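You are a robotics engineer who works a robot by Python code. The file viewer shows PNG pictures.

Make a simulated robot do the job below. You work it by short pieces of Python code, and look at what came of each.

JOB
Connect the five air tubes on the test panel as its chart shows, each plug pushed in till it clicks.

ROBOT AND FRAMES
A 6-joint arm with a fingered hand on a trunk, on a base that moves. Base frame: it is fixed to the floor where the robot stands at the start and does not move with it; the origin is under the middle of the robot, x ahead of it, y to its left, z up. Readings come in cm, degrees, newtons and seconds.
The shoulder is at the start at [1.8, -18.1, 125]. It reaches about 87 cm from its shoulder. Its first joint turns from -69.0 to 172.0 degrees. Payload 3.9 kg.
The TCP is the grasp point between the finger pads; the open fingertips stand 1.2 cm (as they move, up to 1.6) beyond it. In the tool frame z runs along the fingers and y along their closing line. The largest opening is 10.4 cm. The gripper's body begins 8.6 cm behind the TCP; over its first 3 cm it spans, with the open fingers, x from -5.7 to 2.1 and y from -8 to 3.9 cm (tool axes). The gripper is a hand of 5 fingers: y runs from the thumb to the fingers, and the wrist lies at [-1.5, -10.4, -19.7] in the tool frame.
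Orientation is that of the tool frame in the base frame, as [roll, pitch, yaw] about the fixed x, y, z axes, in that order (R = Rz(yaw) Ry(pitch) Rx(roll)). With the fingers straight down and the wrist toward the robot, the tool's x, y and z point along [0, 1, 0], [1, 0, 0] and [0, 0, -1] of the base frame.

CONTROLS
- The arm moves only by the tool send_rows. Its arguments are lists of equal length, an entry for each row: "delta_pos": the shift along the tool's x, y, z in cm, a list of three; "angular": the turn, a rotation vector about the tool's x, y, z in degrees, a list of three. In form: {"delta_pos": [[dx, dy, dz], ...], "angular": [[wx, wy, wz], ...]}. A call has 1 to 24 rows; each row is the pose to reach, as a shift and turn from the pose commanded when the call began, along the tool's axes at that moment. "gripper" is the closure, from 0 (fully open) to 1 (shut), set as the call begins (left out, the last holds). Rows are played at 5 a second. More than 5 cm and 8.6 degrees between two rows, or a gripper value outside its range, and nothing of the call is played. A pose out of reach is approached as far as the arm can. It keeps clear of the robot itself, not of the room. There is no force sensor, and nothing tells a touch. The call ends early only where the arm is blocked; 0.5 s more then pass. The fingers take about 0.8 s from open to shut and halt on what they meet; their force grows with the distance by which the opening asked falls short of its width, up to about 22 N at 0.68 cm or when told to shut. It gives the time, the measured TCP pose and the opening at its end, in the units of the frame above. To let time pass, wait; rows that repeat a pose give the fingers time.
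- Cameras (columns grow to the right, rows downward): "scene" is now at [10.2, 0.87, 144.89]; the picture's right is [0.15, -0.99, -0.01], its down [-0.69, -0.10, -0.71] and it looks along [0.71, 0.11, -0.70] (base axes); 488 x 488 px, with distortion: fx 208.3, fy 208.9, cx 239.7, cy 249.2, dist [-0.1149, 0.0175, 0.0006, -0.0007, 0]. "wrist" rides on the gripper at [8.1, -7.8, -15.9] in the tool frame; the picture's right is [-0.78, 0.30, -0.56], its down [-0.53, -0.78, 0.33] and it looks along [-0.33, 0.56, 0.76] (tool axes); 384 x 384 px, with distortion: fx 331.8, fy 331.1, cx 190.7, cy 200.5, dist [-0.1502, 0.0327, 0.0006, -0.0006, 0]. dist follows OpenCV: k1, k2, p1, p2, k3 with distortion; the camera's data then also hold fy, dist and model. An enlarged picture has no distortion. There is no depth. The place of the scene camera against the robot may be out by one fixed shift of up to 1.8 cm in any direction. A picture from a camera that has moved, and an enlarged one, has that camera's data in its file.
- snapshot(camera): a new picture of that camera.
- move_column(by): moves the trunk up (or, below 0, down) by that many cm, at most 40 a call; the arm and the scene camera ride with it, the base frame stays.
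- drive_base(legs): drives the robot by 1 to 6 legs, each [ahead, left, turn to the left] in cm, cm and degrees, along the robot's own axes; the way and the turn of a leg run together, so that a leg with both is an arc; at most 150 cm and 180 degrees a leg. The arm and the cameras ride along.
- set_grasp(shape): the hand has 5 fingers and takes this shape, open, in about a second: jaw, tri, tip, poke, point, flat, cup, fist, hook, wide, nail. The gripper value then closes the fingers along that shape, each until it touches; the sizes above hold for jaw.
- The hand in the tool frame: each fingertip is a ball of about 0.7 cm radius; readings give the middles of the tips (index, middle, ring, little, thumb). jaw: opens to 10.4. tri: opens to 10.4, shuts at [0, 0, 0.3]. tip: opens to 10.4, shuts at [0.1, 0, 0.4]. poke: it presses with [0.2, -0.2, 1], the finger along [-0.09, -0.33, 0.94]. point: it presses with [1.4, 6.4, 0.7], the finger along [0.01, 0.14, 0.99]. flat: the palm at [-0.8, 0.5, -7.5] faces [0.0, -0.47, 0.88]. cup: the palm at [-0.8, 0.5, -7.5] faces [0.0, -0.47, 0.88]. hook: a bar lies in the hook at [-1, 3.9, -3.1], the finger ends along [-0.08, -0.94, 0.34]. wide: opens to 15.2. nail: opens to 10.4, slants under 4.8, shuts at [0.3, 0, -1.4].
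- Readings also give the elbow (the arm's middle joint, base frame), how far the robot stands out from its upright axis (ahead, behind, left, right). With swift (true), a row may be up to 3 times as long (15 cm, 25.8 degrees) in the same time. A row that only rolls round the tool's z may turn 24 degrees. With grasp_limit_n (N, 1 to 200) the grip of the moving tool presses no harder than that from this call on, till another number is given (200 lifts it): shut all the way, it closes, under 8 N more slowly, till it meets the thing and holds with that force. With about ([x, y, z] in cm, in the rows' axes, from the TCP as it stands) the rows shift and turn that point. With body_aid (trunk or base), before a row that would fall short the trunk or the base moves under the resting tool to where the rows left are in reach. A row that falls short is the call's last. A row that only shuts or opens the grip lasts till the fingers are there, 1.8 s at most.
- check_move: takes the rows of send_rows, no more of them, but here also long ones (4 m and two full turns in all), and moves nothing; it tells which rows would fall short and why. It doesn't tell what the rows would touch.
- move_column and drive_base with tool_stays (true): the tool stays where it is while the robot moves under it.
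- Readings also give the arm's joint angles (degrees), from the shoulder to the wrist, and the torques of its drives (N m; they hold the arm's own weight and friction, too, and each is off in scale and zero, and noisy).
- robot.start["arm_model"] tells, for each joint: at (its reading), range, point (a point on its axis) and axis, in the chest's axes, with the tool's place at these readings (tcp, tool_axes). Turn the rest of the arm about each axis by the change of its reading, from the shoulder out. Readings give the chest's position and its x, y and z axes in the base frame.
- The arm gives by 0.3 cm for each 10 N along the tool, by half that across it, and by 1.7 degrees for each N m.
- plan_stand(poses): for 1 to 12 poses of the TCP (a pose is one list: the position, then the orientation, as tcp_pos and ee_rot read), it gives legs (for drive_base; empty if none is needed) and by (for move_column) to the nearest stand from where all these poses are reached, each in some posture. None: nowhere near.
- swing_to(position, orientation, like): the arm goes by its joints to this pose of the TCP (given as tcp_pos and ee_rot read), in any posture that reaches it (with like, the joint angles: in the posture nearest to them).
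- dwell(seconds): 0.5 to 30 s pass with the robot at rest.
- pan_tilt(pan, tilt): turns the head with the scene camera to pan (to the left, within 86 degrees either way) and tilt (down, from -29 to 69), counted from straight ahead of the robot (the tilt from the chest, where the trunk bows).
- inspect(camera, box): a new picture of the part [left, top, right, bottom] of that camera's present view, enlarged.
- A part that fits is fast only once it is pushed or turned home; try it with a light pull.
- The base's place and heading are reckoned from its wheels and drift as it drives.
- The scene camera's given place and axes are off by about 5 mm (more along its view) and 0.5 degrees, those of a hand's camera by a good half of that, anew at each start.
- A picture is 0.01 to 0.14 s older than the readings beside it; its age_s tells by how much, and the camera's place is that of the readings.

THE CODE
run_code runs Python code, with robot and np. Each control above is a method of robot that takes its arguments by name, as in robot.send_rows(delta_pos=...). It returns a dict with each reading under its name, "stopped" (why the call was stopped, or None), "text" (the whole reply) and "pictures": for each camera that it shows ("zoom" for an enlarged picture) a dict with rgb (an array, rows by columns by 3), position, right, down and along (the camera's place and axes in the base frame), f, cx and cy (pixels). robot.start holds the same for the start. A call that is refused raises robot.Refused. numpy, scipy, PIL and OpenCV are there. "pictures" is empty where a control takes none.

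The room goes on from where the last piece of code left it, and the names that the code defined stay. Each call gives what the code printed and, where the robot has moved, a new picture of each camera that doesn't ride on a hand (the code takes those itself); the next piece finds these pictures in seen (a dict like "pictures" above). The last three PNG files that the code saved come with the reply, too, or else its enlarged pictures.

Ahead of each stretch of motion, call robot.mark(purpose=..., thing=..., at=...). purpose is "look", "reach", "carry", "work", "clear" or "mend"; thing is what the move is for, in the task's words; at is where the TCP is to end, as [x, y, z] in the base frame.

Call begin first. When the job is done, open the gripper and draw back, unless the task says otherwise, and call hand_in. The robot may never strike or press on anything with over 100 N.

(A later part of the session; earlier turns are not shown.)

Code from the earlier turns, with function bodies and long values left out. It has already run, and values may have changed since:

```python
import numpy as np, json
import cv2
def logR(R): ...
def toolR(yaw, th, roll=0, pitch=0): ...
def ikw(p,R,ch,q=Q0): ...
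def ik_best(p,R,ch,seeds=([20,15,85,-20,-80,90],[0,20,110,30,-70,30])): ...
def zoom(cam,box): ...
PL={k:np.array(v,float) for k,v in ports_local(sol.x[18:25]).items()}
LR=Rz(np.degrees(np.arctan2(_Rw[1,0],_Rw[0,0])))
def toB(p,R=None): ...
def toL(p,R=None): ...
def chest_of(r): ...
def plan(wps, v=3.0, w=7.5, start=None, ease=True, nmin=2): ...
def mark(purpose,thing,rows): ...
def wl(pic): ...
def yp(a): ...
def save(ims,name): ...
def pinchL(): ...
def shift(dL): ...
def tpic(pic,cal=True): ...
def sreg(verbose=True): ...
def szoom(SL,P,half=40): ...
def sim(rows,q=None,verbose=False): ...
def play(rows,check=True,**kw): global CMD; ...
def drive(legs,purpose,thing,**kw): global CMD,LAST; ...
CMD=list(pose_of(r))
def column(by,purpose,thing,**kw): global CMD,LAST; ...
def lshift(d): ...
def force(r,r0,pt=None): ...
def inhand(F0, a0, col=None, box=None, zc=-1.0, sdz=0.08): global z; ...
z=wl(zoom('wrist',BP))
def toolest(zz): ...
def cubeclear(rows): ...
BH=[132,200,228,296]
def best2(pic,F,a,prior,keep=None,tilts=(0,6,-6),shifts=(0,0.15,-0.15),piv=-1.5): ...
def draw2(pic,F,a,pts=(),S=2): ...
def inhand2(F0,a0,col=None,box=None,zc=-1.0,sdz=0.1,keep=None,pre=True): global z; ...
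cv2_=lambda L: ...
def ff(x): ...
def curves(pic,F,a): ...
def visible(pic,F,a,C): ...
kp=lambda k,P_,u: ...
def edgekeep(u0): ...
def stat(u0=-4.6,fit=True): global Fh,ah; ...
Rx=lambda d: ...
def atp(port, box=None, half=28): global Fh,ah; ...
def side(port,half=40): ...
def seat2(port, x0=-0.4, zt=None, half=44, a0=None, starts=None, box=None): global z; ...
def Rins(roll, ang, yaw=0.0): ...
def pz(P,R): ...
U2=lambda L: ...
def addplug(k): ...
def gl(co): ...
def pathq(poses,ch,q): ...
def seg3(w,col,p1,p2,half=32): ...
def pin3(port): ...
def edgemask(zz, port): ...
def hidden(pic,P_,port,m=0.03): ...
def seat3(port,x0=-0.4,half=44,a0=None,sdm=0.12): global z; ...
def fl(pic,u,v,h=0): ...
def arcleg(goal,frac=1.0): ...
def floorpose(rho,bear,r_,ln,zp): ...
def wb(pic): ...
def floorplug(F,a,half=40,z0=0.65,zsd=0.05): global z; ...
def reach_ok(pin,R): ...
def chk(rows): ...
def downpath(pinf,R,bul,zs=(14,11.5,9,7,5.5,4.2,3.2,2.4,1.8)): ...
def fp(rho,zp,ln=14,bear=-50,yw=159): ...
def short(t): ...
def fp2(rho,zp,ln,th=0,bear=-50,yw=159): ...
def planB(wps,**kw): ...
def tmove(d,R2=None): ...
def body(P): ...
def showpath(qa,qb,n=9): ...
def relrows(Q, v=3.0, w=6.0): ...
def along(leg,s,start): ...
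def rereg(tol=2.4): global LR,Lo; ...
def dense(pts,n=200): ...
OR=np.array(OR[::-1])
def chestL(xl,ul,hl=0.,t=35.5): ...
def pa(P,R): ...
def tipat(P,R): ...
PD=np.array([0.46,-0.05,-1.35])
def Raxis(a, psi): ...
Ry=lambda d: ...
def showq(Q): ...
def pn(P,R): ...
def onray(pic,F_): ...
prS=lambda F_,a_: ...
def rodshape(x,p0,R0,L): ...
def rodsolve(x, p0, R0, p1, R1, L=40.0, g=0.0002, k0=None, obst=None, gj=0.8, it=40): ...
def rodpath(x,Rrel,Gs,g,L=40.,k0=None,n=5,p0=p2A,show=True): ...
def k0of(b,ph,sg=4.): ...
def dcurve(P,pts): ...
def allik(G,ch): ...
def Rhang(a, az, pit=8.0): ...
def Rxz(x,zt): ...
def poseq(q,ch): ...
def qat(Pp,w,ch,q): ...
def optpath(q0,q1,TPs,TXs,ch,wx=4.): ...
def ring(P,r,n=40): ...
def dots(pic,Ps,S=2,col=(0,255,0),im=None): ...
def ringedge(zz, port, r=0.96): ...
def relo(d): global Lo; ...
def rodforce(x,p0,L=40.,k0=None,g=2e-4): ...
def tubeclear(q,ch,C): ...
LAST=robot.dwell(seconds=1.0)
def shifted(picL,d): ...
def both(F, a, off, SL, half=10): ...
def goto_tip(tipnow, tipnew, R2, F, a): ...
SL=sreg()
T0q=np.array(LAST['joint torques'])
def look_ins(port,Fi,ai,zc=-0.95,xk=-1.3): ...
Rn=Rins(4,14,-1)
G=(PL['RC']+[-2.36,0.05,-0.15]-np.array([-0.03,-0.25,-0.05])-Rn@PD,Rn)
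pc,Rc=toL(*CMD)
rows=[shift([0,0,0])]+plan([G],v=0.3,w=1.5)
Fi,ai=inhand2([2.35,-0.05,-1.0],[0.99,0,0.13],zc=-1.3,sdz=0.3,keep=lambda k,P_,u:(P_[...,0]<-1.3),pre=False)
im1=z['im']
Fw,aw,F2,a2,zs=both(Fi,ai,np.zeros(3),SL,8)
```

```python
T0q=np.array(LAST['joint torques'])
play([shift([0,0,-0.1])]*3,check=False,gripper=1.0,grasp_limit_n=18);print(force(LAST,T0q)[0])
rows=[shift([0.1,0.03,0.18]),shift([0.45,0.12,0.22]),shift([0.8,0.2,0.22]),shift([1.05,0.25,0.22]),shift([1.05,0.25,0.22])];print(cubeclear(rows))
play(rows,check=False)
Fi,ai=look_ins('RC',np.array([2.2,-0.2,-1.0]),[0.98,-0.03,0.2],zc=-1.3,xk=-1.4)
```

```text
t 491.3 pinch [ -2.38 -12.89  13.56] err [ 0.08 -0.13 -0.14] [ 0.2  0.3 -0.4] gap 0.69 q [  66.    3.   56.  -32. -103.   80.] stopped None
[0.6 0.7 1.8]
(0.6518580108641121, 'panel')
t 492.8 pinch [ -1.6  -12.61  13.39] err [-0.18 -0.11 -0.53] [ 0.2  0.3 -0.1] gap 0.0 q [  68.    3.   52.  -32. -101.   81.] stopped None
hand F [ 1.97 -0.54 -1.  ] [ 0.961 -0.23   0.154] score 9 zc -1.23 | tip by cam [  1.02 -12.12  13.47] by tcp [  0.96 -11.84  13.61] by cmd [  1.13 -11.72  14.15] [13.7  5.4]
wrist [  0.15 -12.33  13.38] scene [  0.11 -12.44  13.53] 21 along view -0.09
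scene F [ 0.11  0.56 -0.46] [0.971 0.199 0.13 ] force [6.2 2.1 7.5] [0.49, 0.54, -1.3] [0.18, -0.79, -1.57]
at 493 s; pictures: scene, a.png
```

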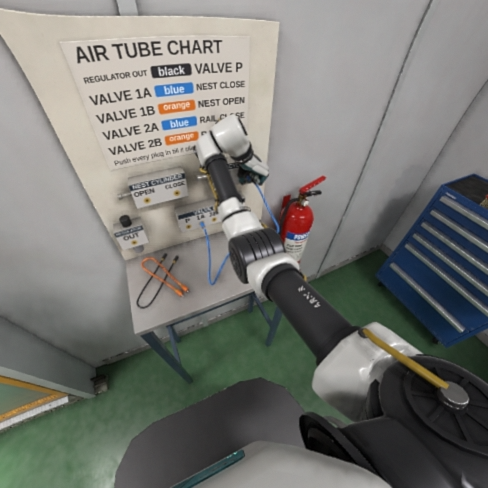

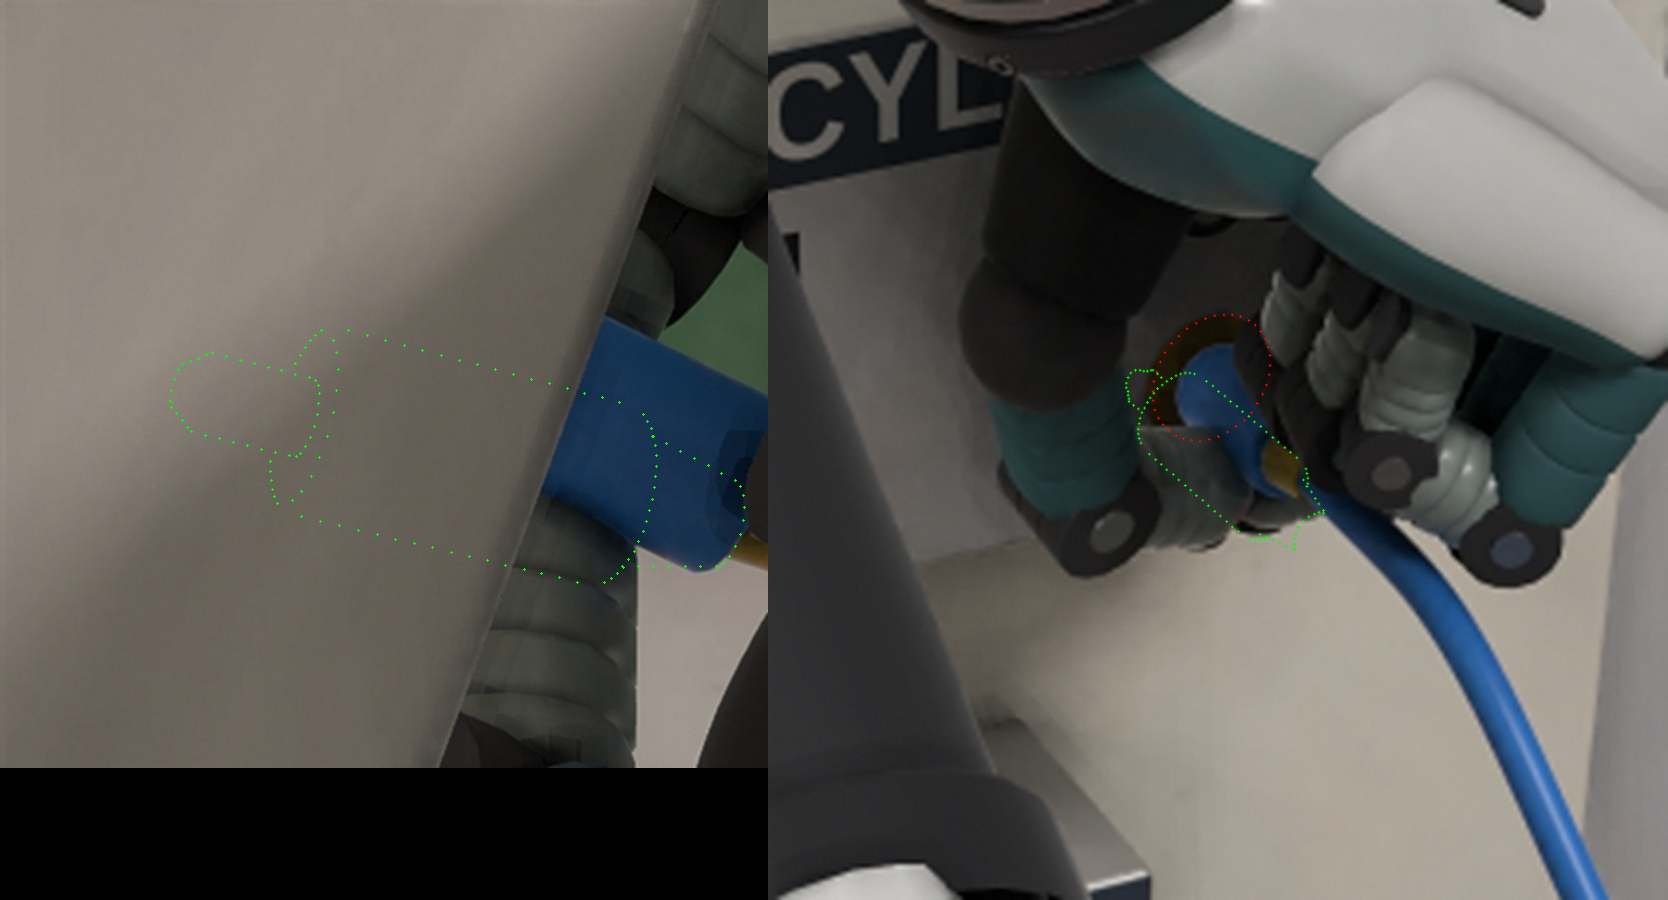

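```python
rows=[shift([-0.3,-0.1,-0.4]),shift([-0.4,-0.2,-0.3]),shift([-0.8,-0.3,-0.1]),shift([-1.0,-0.3,0.0]),shift([-1.0,-0.3,0.0])]
play(rows,check=False,gripper=0.8)
Fi,ai=inhand2([2.4,-0.05,-0.9],[0.98,0,0.2],zc=-1.25,sdz=0.3,keep=lambda k,P_,u:(P_[...,0]<-1.3),pre=False);im1=z['im']
Fw,aw,F2,a2,zs=both(Fi,ai,np.zeros(3),SL,8);print('scene F',(F2-PL['RC']).round(2),a2.round(3))
save([im1,cv2.resize(dots(zs,np.r_[ring(PL['RC'],0.94)],im=draw2(zs,F2,a2),col=(255,0,0)),(900,900))],'a.png')
```

```text
t 494.0 pinch [ -2.32 -12.96  13.73] err [ 0.1  -0.16 -0.19] [-0.  -0.1 -0. ] gap 2.14 q [  66.    3.   56.  -32. -103.   79.] stopped None
hand F [ 2.2  -0.18 -0.7 ] [ 0.973 -0.07   0.219] score 24 zc -1.08 | tip by cam [  0.34 -12.85  13.83] by tcp [  0.56 -12.66  13.65] by cmd [  0.46 -12.51  13.83] [4.8 1.6]
wrist [ -0.56 -12.92  13.81] scene [ -0.56 -12.9   13.9 ] 29 along view -0.10
scene F [-0.56  0.11 -0.08] [1.    0.024 0.016]
at 494 s; pictures: scene, a.png
```

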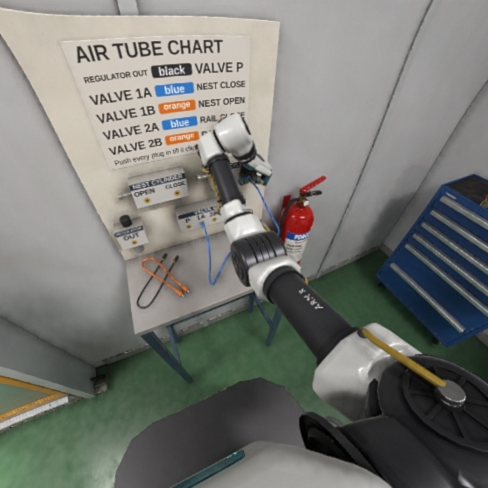

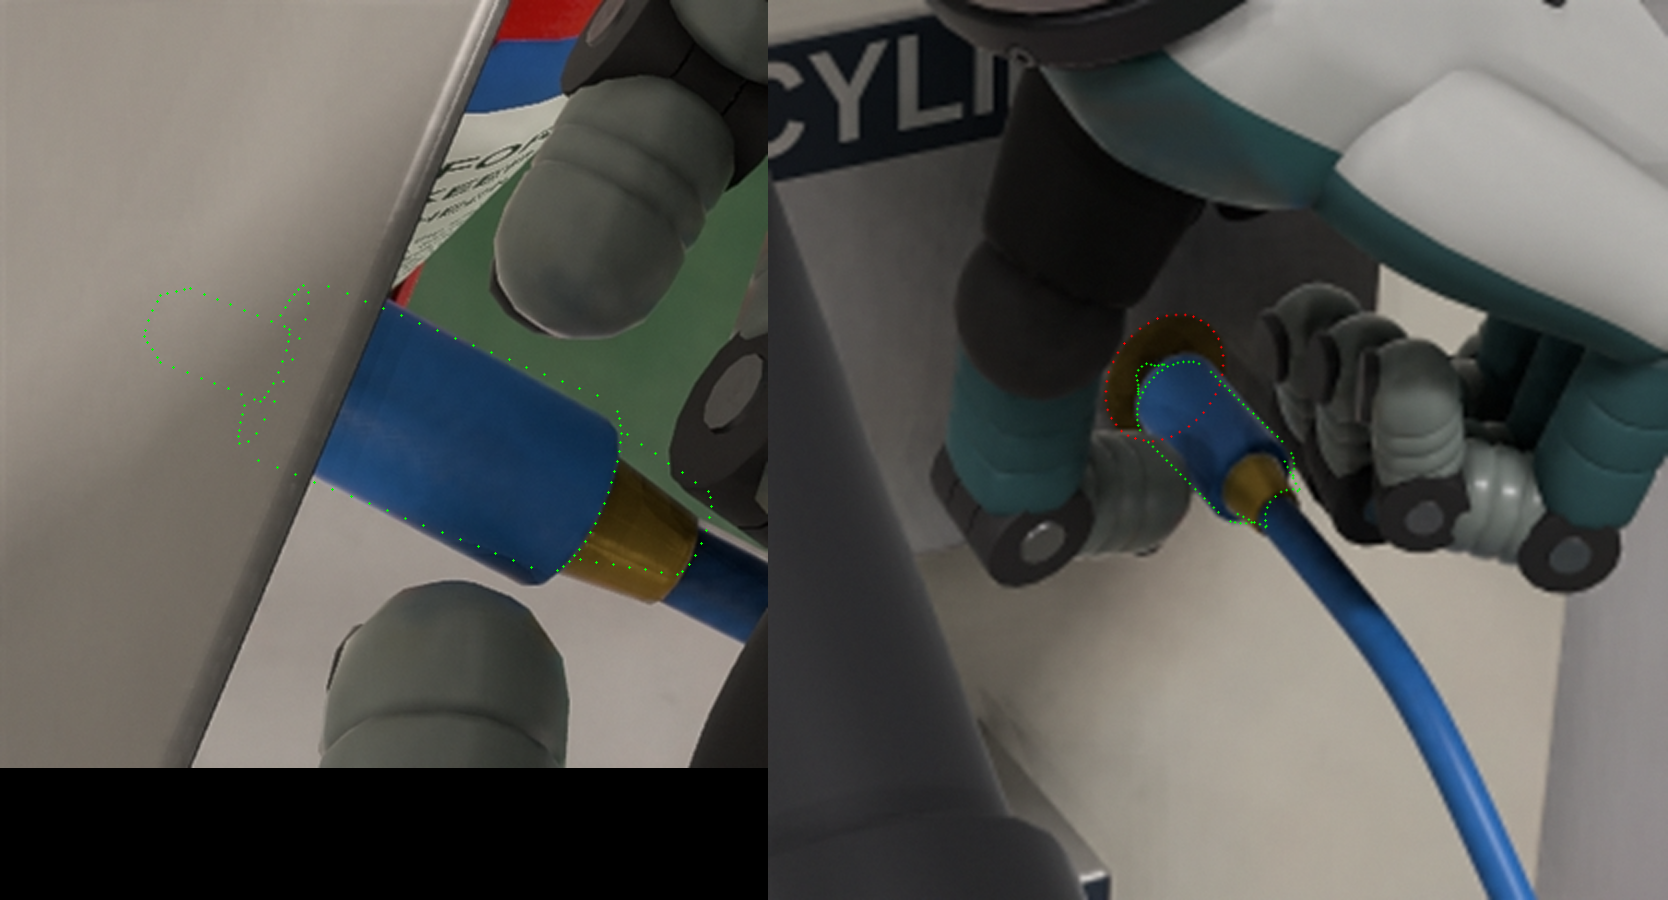

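```python
def fitins(port,F0,a0,xk=-1.2):
    zr=zoom('wrist',BH);T_=tpic(zr);zw=wl(zr);pt,Rt=toolest(zw);inhand.zr=zr;inhand.pose=(pt,Rt);F0=np.array(F0,float);a0=np.array(a0,float)/np.linalg.norm(a0)
    keep=lambda k,P_,u:((pt+Rt@P_)[0]<xk);pr=lambda F,a:np.r_[(F-F0)/0.35,(a-a0)/0.06];best=None
    for dy in (0,-0.15,0.15):
        b=best2(T_,F0+[0,dy,0],a0,pr,keep,tilts=(0,5,-5),shifts=(0,0.12,-0.12))
        if best is None or b[2]>best[2]: best=b
    F_,a_=best[:2];x=F_+a_*(0.46-F_[0])/a_[0]
    print('tool F',F_.round(2),a_.round(3),'score %.0f'%best[2],'axis at pinch',x.round(2),'local F',(pt+Rt@F_-PL[port]).round(2),np.round(yp(Rt@a_),1));fitins.im=draw2(T_,F_,a_);return F_,a_
Fi,ai=fitins('RC',[2.33,-0.15,-0.95],[0.99,0,0.14])
Fw,aw,F2,a2,zs=both(Fi,ai,np.zeros(3),SL,8);print('scene F',(F2-PL['RC']).round(2),a2.round(3),LAST['fingertips'])
save([fitins.im,cv2.resize(dots(zs,np.r_[ring(PL['RC'],0.94)],im=draw2(zs,F2,a2),col=(255,0,0)),(900,900))],'a.png')
```

```text
tool F [ 2.3  -0.17 -0.92] [0.991 0.    0.133] score 56 axis at pinch [ 0.46 -0.17 -1.17] local F [-0.51  0.06  0.06] [0.4 6.3]
wrist [ -0.51 -12.94  14.05] scene [ -0.54 -12.9   14.05] 60 along view -0.01
scene F [-0.54  0.1   0.06] [ 0.997 -0.005  0.071] [[0.32, 1.79, -1.33], [-0.87, -0.39, -4.71], [-2.48, -0.65, -5.65], [-3.55, -0.82, -6.16], [0.35, -1.94, -1.43]]
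at 494 s; pictures: a.png
```

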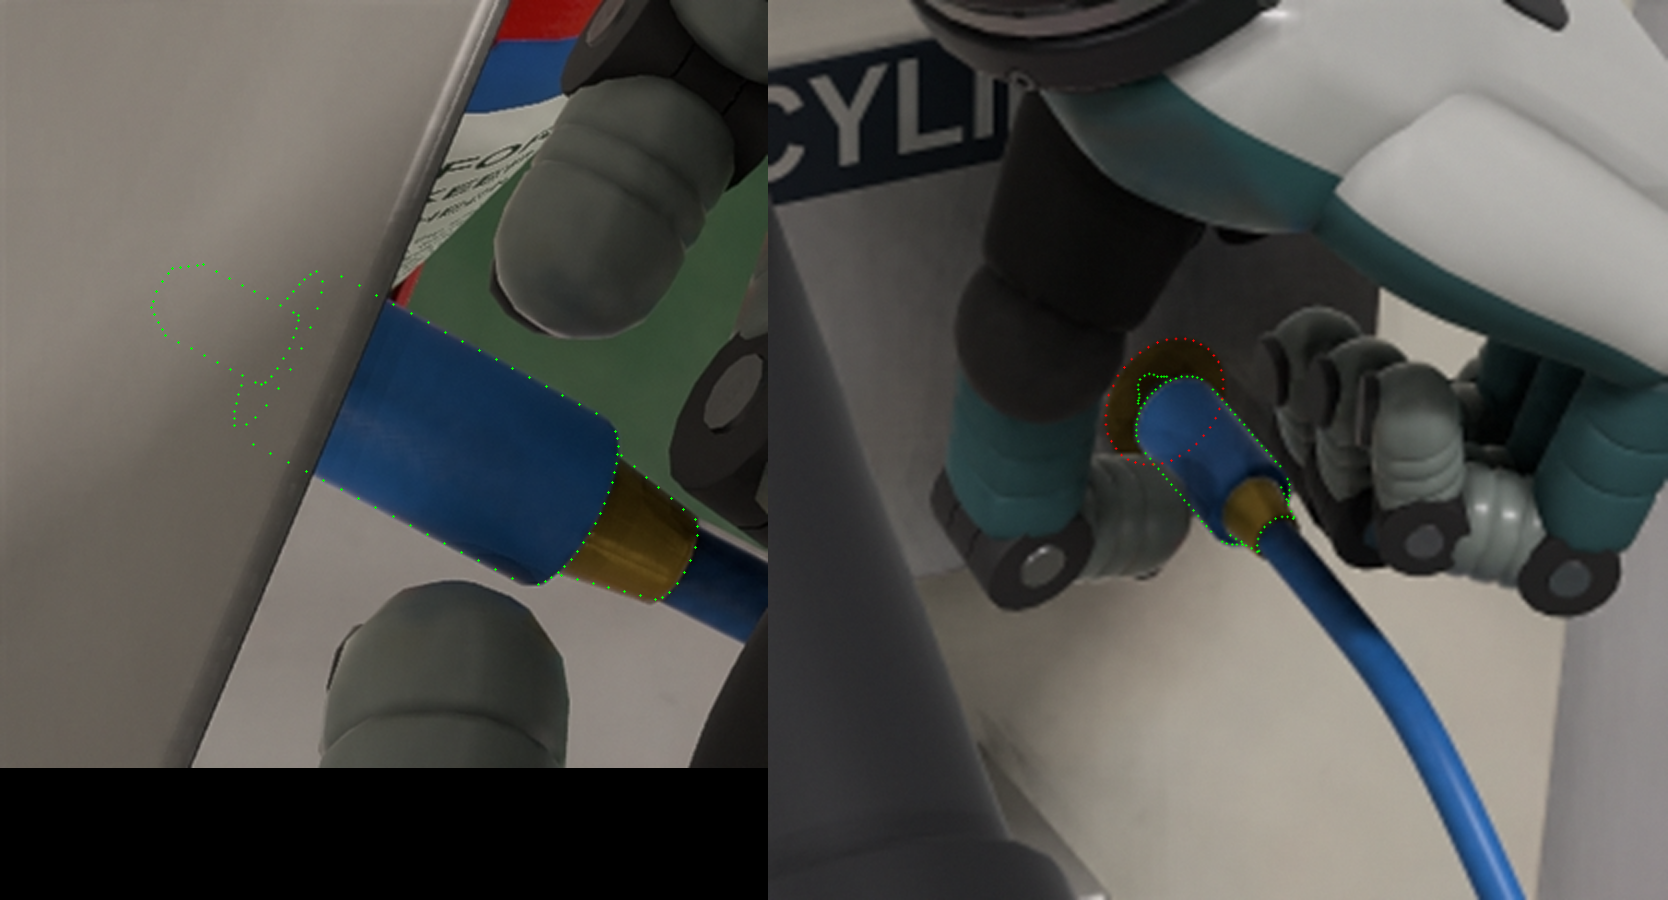

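```python
T0q=np.array(LAST['joint torques'])
play([shift([-0.1,0,-0.02])]*3+[shift([-0.05,0,0.2])],check=False,gripper=1.0,grasp_limit_n=18);print(force(LAST,T0q)[0],LAST['fingertips'])
Fi,ai=fitins('RC',[2.35,-0.2,-0.8],[0.98,0,0.2])
Fw,aw,F2,a2,zs=both(Fi,ai,np.zeros(3),SL,8);print('scene F',(F2-PL['RC']).round(2),a2.round(3))
save([fitins.im,cv2.resize(dots(zs,np.r_[ring(PL['RC'],0.94)],im=draw2(zs,F2,a2),col=(255,0,0)),(900,900))],'a.png')
```

```text
t 496.2 pinch [ -2.63 -12.97  13.93] err [-0.16 -0.17 -0.19] [0.1 0.  0. ] gap 0.58 q [  66.    3.   57.  -32. -104.   79.] stopped None
[1.7 1.7 1.9] [[0.42, 0.75, -1.36], [-0.82, -0.38, -5.65], [-2.53, -0.62, -6.34], [-3.6, -0.65, -6.89], [0.15, -1.35, -1.64]]
tool F [ 2.42 -0.16 -0.91] [ 0.98  -0.009  0.199] score 41 axis at pinch [ 0.46 -0.14 -1.31] local F [-0.46  0.01  0.27] [1.2 2.5]
wrist [ -0.46 -13.    14.25] scene [ -0.44 -12.96  14.27] 22 along view -0.03
scene F [-0.44  0.04  0.29] [0.998 0.01  0.054]
at 496 s; pictures: scene, a.png
```

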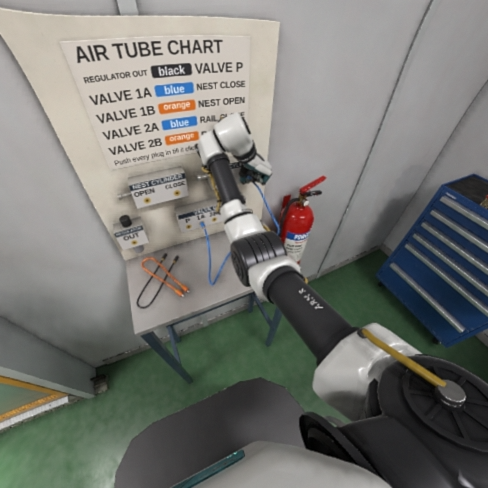

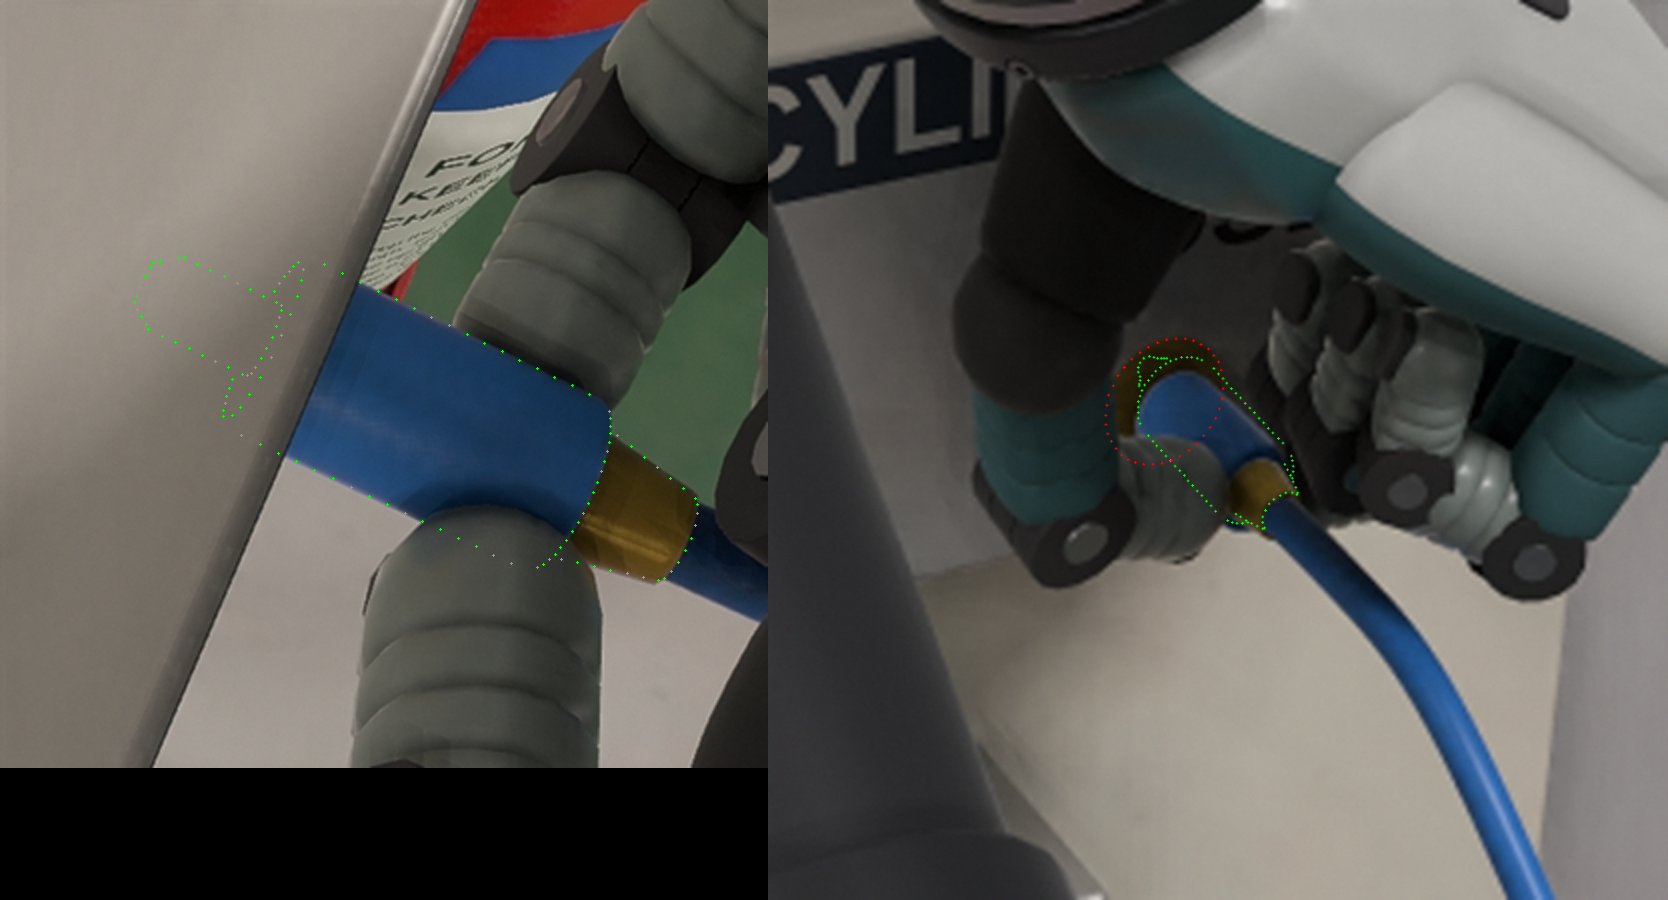

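```python
rows=[shift([0.4,0.05,0]),shift([0.8,0.11,0]),shift([1.1,0.15,0]),shift([1.1,0.15,0])];print(cubeclear(rows))
play(rows,check=False);print(force(LAST,T0q)[0],LAST['fingertips'])
Fi,ai=fitins('RC',[2.2,-0.2,-0.85],[0.98,0,0.22],xk=-1.4)
Fw,aw,F2,a2,zs=both(Fi,ai,np.zeros(3),SL,8);print('scene F',(F2-PL['RC']).round(2),a2.round(3))
save([fitins.im,cv2.resize(dots(zs,np.r_[ring(PL['RC'],0.94)],im=draw2(zs,F2,a2),col=(255,0,0)),(900,900))],'a.png')
```

```text
(0.6018580108641185, 'panel')
t 497.1 pinch [ -1.88 -12.94  14.05] err [-0.51 -0.29 -0.07] [-0.   0.1 -0.2] gap 0.58 q [  68.    3.   52.  -32. -102.   80.] stopped None
[15.8  2.3  2.8] [[0.44, 0.96, -1.29], [-0.8, -0.28, -5.92], [-2.5, -0.38, -6.63], [-3.71, -0.56, -7.1], [0.12, -1.19, -1.55]]
tool F [ 2.21 -0.17 -0.92] [ 0.977 -0.028  0.21 ] score 35 axis at pinch [ 0.46 -0.12 -1.29] local F [ 0.03 -0.02  0.19] [2.  1.9]
wrist [  0.03 -13.02  14.18] scene [  0.06 -12.93  14.26] 25 along view -0.11
scene F [0.06 0.07 0.27] [0.999 0.028 0.024]
at 497 s; pictures: scene, a.png
```

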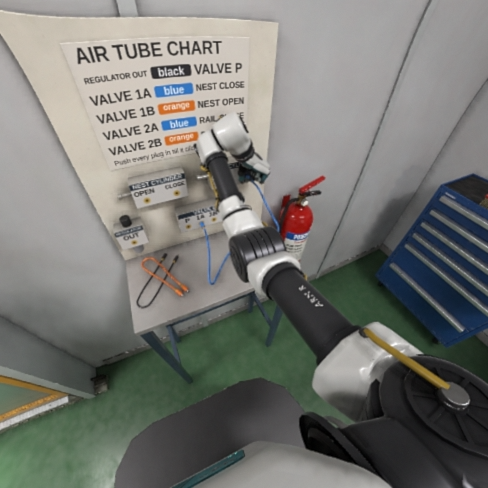

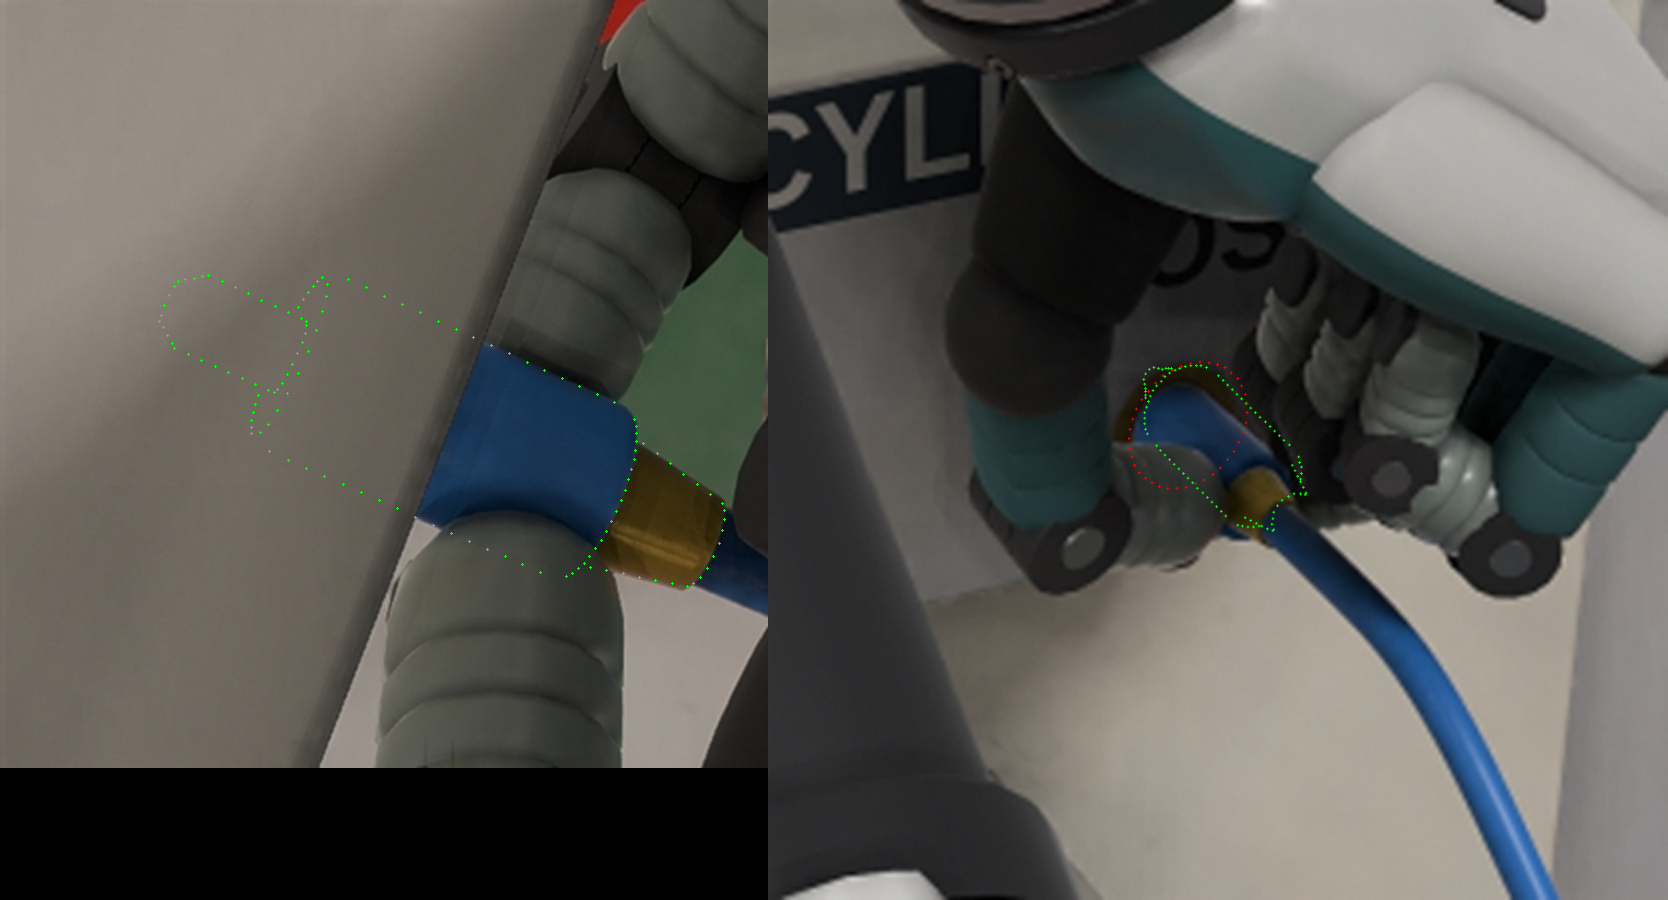

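```python
rows=[shift([-0.5,-0.1,-0.05]),shift([-0.9,-0.2,-0.1]),shift([-1.1,-0.25,-0.1]),shift([-1.1,-0.25,-0.1])];mark('work','light pull on the plug in RAIL CLOSE',rows)
play(rows,check=False);print(force(LAST,T0q)[0],LAST['fingertips'])
Fi,ai=fitins('RC',[2.4,-0.2,-0.85],[0.98,0,0.22],xk=-1.2)
save([fitins.im],'a.png')
```

```text
t 498.2 pinch [ -2.24 -13.07  13.87] err [ 0.23 -0.17 -0.15] [ 0.1 -0.1  0.1] gap 0.57 q [  66.    3.   56.  -32. -103.   79.] stopped None
[-2.2 -0.3 -0. ] [[0.37, 0.8, -1.29], [-0.8, -0.28, -5.92], [-2.5, -0.38, -6.63], [-3.71, -0.56, -7.1], [0.28, -1.27, -1.62]]
tool F [ 2.49 -0.17 -0.98] [ 0.982 -0.006  0.187] score 35 axis at pinch [ 0.46 -0.16 -1.36] local F [0.13 0.05 0.27] [1.1 3.3]
at 498 s; pictures: scene, a.png
```

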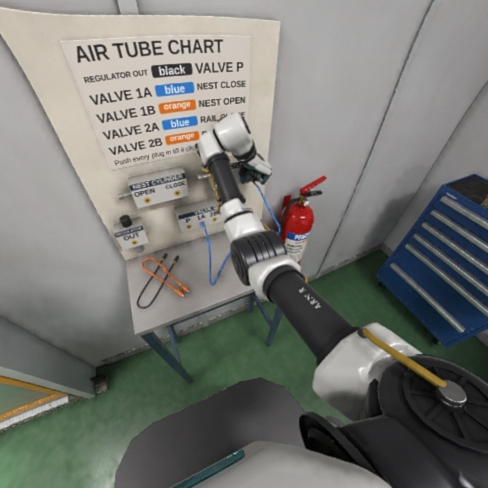

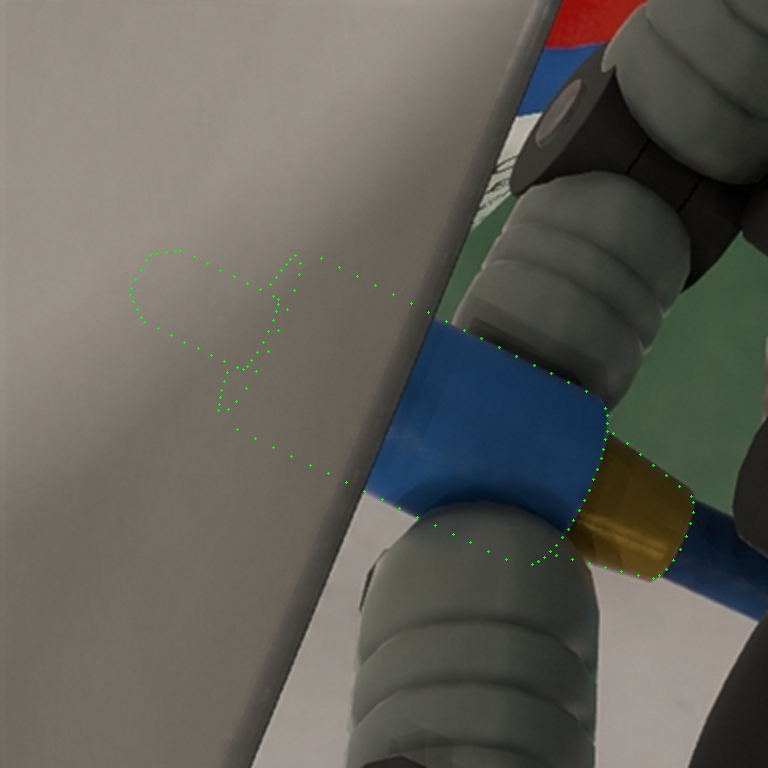

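```python
rows=[shift([-0.3,0,0])]*2;play(rows,check=False);print(force(LAST,T0q)[0])
Fi,ai=fitins('RC',[2.6,-0.2,-0.85],[0.98,0,0.22],xk=-1.1);save([fitins.im],'a.png')
```

```text
t 498.7 pinch [ -2.27 -13.    13.88] err [ 0.5  -0.1  -0.14] [0.1 0.  0.2] gap 0.58 q [  66.    3.   57.  -32. -104.   79.] stopped None
[-8.5  0.   0.5]
tool F [ 2.62 -0.14 -1.01] [0.986 0.02  0.163] score 37 axis at pinch [ 0.46 -0.18 -1.37] local F [-0.05  0.07  0.34] [-0.2  4.5]
at 499 s; pictures: scene, a.png
```

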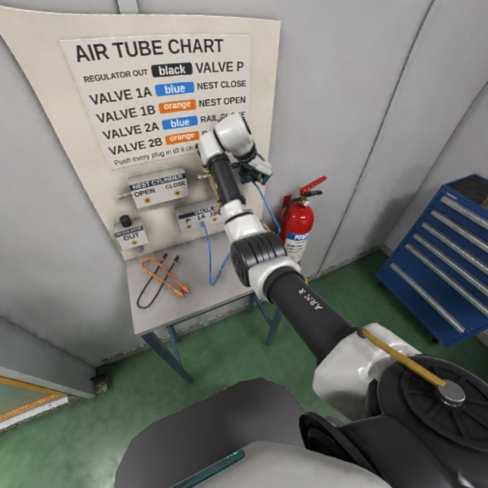

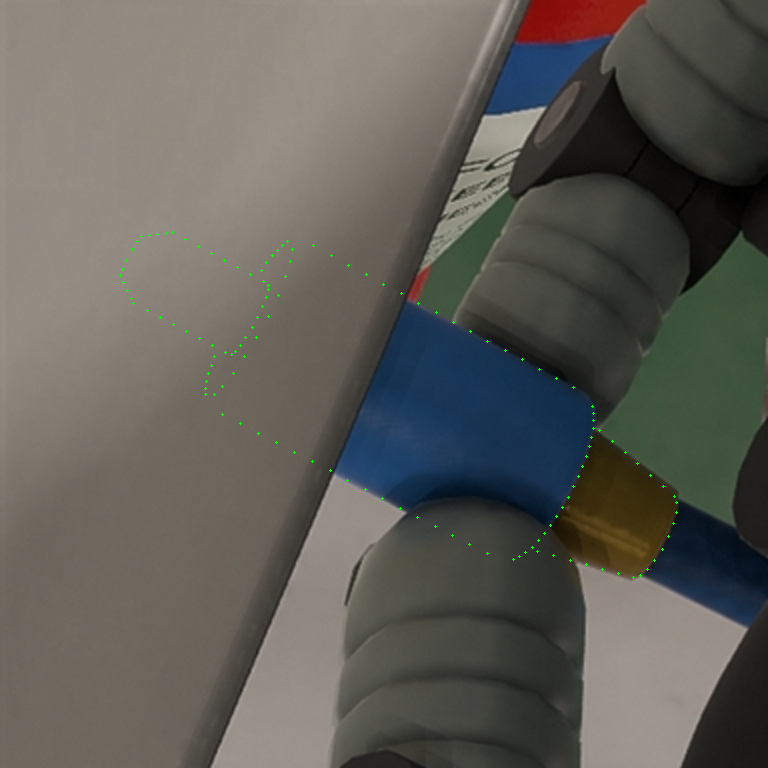

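```python
rows=[shift([0.35,0,0]),shift([0.45,0,0]),shift([0.45,0,0.1])];mark('clear','plug in RAIL CLOSE',rows);play(rows,check=False,gripper=0.76)
addplug('RC')
Ws=[lshift([-1.2,0,2.0]),pn([-8,-12,19],toolR(8,16,0)),pn([-16,-3,20],toolR(40,16,0)),pn([-17,5,14],toolR(75,10,0))]
rows=plan(Ws,v=3,w=7.5);print(chk(rows),cubeclear(rows));q=sim(rows);print(tubeclear(q,chest_of(LAST),OR))
```

```text
t 499.8 pinch [ -2.22 -13.26  14.11] err [ 0.1  -0.36 -0.01] [0.1 0.1 0.1] gap 2.6 q [  67.    4.   56.  -32. -103.   79.] stopped None
would fall short: row 5, 6, 7, 8, 9, 10, 11, 12, 13 (row 5: joint 5 at its end (1 is at the shoulder); short by 0.7 cm and 1.0 degrees; the last pose is in reach with the trunk moved by 5.0 cm; with body_aid the robot looks for a place from which the rows are in reach) (2.3712749958275827, 'panel')
rows 13 clear (1.7, 'cam', 'panel') margin 0 err 4.48 maxdq 12 q2max 4 q [  43.  -12.  117.  -15. -115.   12.] NOT OK
(7.2, 'little')
at 500 s; pictures: scene
```

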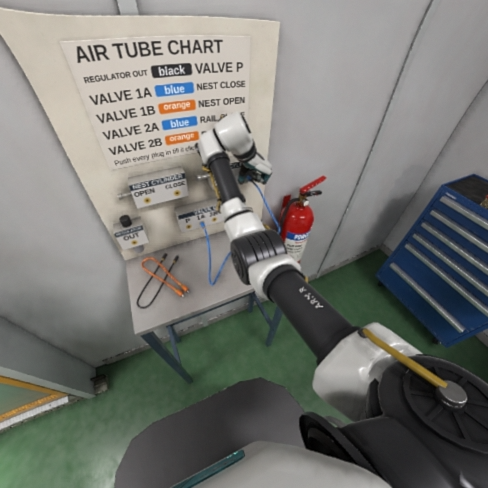

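```python
SL=sreg();zz=szoom(SL,[-11,17,-10],50);save([cv2.resize(zz['rgb'],None,fx=2,fy=2,interpolation=cv2.INTER_CUBIC)],'a.png')
cand={'bluepinch':pn([-15,4,-9],toolR(132,0,-30)),'bluerel':pn([-27,3,-10],toolR(20,0,0)),'O1':pn([-17,20,-10.7],toolR(210,6,-2.5)),'1B':pa(PL['1B']+[-2,0,0],Rins(16,13)),'P':pa(PL['P']+[-2,0,0],Rins(40,15))}
for xl,ul in [(-68,30),(-68,38),(-68,46),(-72,38),(-64,38),(-72,46)]:
    ch=chestL(xl,ul,0,35.5);out=[]
    for k,G in cand.items():
        q,er=ik_best(*toB(*G),ch,seeds=[[25,20,85,-10,-85,70],[20,10,90,0,-80,-60],[20,10,90,20,-80,-130]]);out.append((k,q.round(0).astype(int).tolist() if er<0.1 else None))
    print(xl,ul,out)
```

```text
scene reg ['1B', 'NC', 'NO', 'P', 'REG'] [-0.04 -0.    0.17] [ 0.06 -0.04  0.19] rms 0.57
-68 30 [('bluepinch', [10, 32, 97, 79, -53, -49]), ('bluerel', [8, -11, 108, -45, -96, 58]), ('O1', None), ('1B', [57, 1, 52, -20, -95, 91]), ('P', [55, -1, 61, 2, -102, 100])]
-68 38 [('bluepinch', [14, 42, 85, 96, -54, -60]), ('bluerel', [7, 6, 109, -28, -99, 62]), ('O1', None), ('1B', [60, 9, 46, -14, -91, 87]), ('P', [57, 8, 57, 9, -100, 95])]
-68 46 [('bluepinch', [22, 46, 66, 105, -63, -73]), ('bluerel', [5, 23, 107, -11, -97, 69]), ('O1', None), ('1B', [67, 17, 29, -11, -80, 82]), ('P', [62, 16, 45, 13, -95, 88])]
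-72 38 [('bluepinch', [23, 36, 75, 91, -59, -63]), ('bluerel', [14, 5, 101, -29, -97, 62]), ('O1', None), ('1B', None), ('P', [70, 7, 30, 6, -87, 93])]
-64 38 [('bluepinch', [3, 49, 93, 103, -47, -60]), ('bluerel', [0, 7, 117, -28, -101, 62]), ('O1', None), ('1B', [50, 11, 64, -12, -99, 85]), ('P', [48, 10, 73, 11, -108, 97])]
-72 46 [('bluepinch', [35, 40, 52, 98, -69, -77]), ('bluerel', [13, 20, 98, -14, -95, 65]), ('O1', None), ('1B', None), ('P', None)]
at 500 s; pictures: a.png
```

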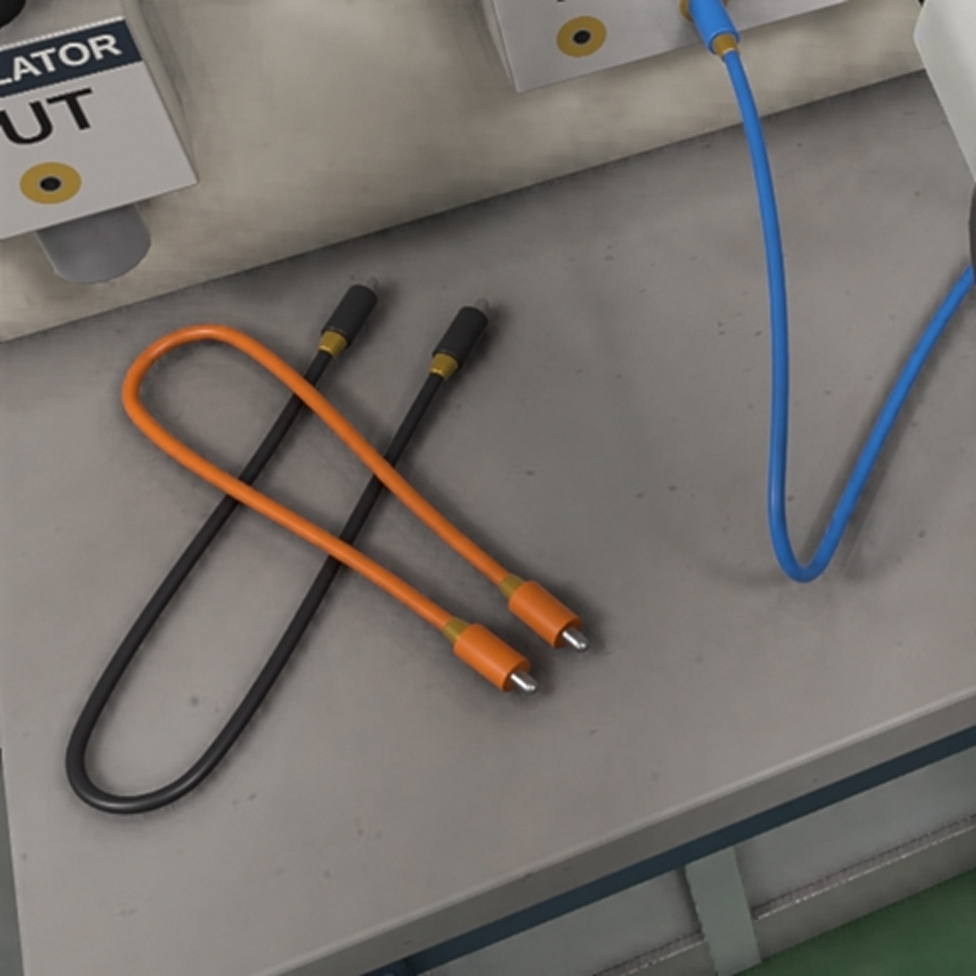

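```python
res=[]
for th in (6,0):
 G=pn([-17,20,-10.7],toolR(210,th,-2.5))
 for xl in (-66,-72,-78):
  for ul in (20,30,40,50,60):
   for t in (35.5,44):
    ch=chestL(xl,ul,0,t)
    for sd in ([20,10,90,20,-80,-130],[20,40,70,60,-90,-140],[30,0,60,-30,-100,170]):
        q,er=ikw(*toB(*G),ch,np.array(sd,float));res.append((round(er,1),th,xl,ul,t,q.round(0).astype(int).tolist()))
res.sort(key=lambda r:r[0])
for r_ in res[:30]: print(r_)
```

```text
(np.float64(0.0), 6, -66, 30, 44, [50, -5, 33, 31, -105, -112])
(np.float64(0.0), 6, -66, 30, 44, [50, -5, 33, 31, -104, -112])
(np.float64(0.0), 0, -66, 20, 44, [45, -14, 42, 28, -100, -107])
(np.float64(0.0), 0, -66, 20, 44, [45, -14, 42, 28, -100, -107])
(np.float64(0.0), 0, -66, 30, 44, [42, -4, 48, 34, -107, -112])
(np.float64(0.0), 0, -66, 30, 44, [42, -4, 48, 34, -107, -112])
(np.float64(0.0), 0, -66, 40, 44, [45, 6, 42, 38, -108, -120])
(np.float64(0.0), 0, -66, 40, 44, [45, 6, 42, 38, -108, -120])
(np.float64(0.0), 0, -72, 20, 35.5, [63, -13, 26, 32, -100, -106])
(np.float64(0.0), 0, -72, 20, 35.5, [63, -13, 26, 32, -100, -106])
(np.float64(0.0), 0, -72, 30, 35.5, [59, -4, 36, 35, -109, -109])
(np.float64(0.0), 0, -72, 30, 35.5, [59, -4, 36, 35, -109, -109])
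(np.float64(0.0), 0, -72, 40, 35.5, [67, 5, 18, 35, -106, -122])
(np.float64(0.0), 0, -72, 40, 35.5, [67, 5, 18, 35, -106, -122])
(np.float64(0.1), 6, -66, 20, 44, [58, -14, 16, 29, -92, -109])
(np.float64(0.1), 6, -66, 20, 44, [58, -14, 16, 29, -92, -109])
(np.float64(0.1), 6, -66, 40, 44, [57, 4, 17, 32, -102, -123])
(np.float64(0.1), 6, -66, 40, 44, [57, 4, 17, 32, -102, -123])
(np.float64(0.8), 6, -72, 30, 35.5, [62, -5, 30, 32, -110, -108])
(np.float64(1.0), 6, -72, 30, 35.5, [66, -5, 21, 32, -106, -110])
(np.float64(1.0), 0, -66, 20, 35.5, [42, -16, 65, 29, -115, -97])
(np.float64(1.0), 0, -66, 20, 35.5, [42, -16, 65, 29, -115, -97])
(np.float64(1.2), 6, -66, 20, 35.5, [46, -16, 57, 28, -115, -95])
(np.float64(1.2), 6, -66, 20, 35.5, [46, -16, 57, 28, -115, -95])
(np.float64(1.3), 0, -66, 50, 44, [65, 14, 2, 33, -96, -141])
(np.float64(1.6), 0, -66, 50, 44, [58, 14, 15, 35, -103, -136])
(np.float64(1.7), 6, -72, 40, 35.5, [70, 4, 13, 32, -107, -120])
(np.float64(1.7), 0, -66, 60, 35.5, [54, 24, 38, 43, -115, -132])
(np.float64(1.7), 0, -66, 60, 35.5, [57, 24, 33, 41, -115, -134])
(np.float64(1.8), 6, -66, 60, 35.5, [54, 23, 39, 38, -115, -130])
at 500 s; pictures: none, as the robot has not moved
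```

```python
cand={'bp':pn([-14.5,3,-9],toolR(132,0,-25)),'br':pn([-28,2,-13],toolR(20,20,0)),'O1':pn([-17,20,-10.7],toolR(210,4,-2.5)),'O1hi':pn([-18,20,10],toolR(120,25,0)),'1B':pa(PL['1B']+[-2,0,0],Rins(16,13)),'P':pa(PL['P']+[-2,0,0],Rins(40,15))}
for xl,ul,t in [(-66,34,44),(-64,34,44),(-64,40,44),(-62,40,44),(-66,34,42),(-62,34,45)]:
    ch=chestL(xl,ul,0,t);out=[]
    for k,G in cand.items():
        q,er=ik_best(*toB(*G),ch,seeds=[[25,20,85,-10,-85,70],[20,10,90,0,-80,-60],[20,10,90,20,-80,-130]]);out.append((k,q.round(0).astype(int).tolist() if er<0.1 else None))
    print(xl,ul,t,out)
```

```text
-66 34 44 [('bp', [12, 32, 78, 85, -55, -65]), ('br', [-13, 3, 103, -29, -62, 86]), ('O1', [47, -1, 38, 33, -107, -114]), ('O1hi', [25, 11, 112, 50, -104, 4]), ('1B', [49, 5, 47, -17, -84, 92]), ('P', [47, 4, 57, 6, -92, 98])]
-64 34 44 [('bp', [8, 34, 83, 86, -53, -64]), ('br', [-17, 4, 106, -29, -62, 86]), ('O1', [40, -1, 52, 34, -112, -111]), ('O1hi', [22, 13, 117, 52, -104, 6]), ('1B', [44, 6, 56, -16, -88, 91]), ('P', [42, 4, 65, 6, -96, 98])]
-64 40 44 [('bp', [12, 39, 72, 96, -57, -73]), ('br', [-18, 16, 104, -19, -61, 91]), ('O1', [42, 5, 48, 37, -113, -116]), ('O1hi', [21, 28, 114, 65, -96, 6]), ('1B', [47, 12, 51, -11, -84, 88]), ('P', [44, 11, 61, 12, -94, 95])]
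-62 40 44 [('bp', [7, 42, 77, 99, -54, -72]), ('br', [-22, 17, 107, -20, -60, 93]), ('O1', None), ('O1hi', [17, 31, 119, 67, -93, 8]), ('1B', [42, 13, 59, -10, -88, 88]), ('P', [40, 12, 69, 13, -97, 96])]
-66 34 42 [('bp', [11, 34, 83, 84, -55, -61]), ('br', [-13, 4, 107, -28, -66, 84]), ('O1', [45, -1, 47, 35, -112, -111]), ('O1hi', [27, 12, 114, 51, -106, 6]), ('1B', [50, 5, 51, -17, -88, 91]), ('P', [48, 4, 60, 6, -95, 98])]
-62 34 45 [('bp', [4, 35, 85, 89, -51, -65]), ('br', [-20, 4, 106, -30, -60, 88]), ('O1', [35, -1, 58, 35, -114, -110]), ('O1hi', [18, 14, 121, 52, -103, 6]), ('1B', [40, 6, 63, -16, -90, 91]), ('P', [38, 4, 71, 6, -97, 99])]
at 500 s; pictures: none, as the robot has not moved
```

```python
rows=plan([lshift([-1.5,0,1.6]),pn([-7.5,-13,16.5],toolR(4,18,0))],v=2.2,w=6);print(chk(rows),cubeclear(rows));mark('clear','plug in RAIL CLOSE',rows);play(rows)
column(8.5,'reach','blue tube from 1A')
b=toB(np.array([-66,37,-97.3]));goal=[b[0],b[1],np.degrees(logR(LR)[2])];leg=arcleg(goal);print(leg)
r=drive([[leg[0],leg[1],0]],'reach','blue tube from 1A');rereg();SL=sreg();print(pinchL()[0])
pic=robot.snapshot(camera='wrist')['pictures']['wrist'];zz=szoom(SL,[-12,-2,-2],60);save([cv2.resize(pic['rgb'],(768,768)),cv2.resize(zz['rgb'],(976,976),interpolation=cv2.INTER_CUBIC)],'a.png')
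```

```text
every row is in reach (2.194281095821535, 'panel')
rows 4 clear (1.6, 'cam', 'panel') margin 6 err 0.00 maxdq 10 q2max 4 q [  57.    4.   79.  -34. -109.   71.] OK
t 501.2 pinch [ -7.49 -13.16  16.4 ] err [ 0.01 -0.16 -0.1 ] [ 0.1 -0.   0.1] gap 2.54 q [  57.    4.   79.  -35. -109.   70.] stopped None
t 502.8 [58.6, -5.83, 120.62] [-44.0, 1.7] [  56.    4.   77.  -34. -108.   72.] gap 2.54
[1.6196826769065253, 14.735375116095922, -0.34219471145528324]
t 504.7 [5.85, 50.33, -6.3] None gap 2.54
rereg ['NO', 'REG'] [ 0.19  0.15 -0.03  0.07] sd [0.32 0.17 0.09 0.43] rms 0.20 Lo [67.426  6.783 97.306] [ 0.202 -0.095 -6.169]
scene reg ['NO', 'REG'] [-0.02 -0.01  0.12] [ 0.08 -0.09  0.08] rms 0.54
[-5.946  1.604 24.876]
at 505 s; pictures: scene, a.png
```

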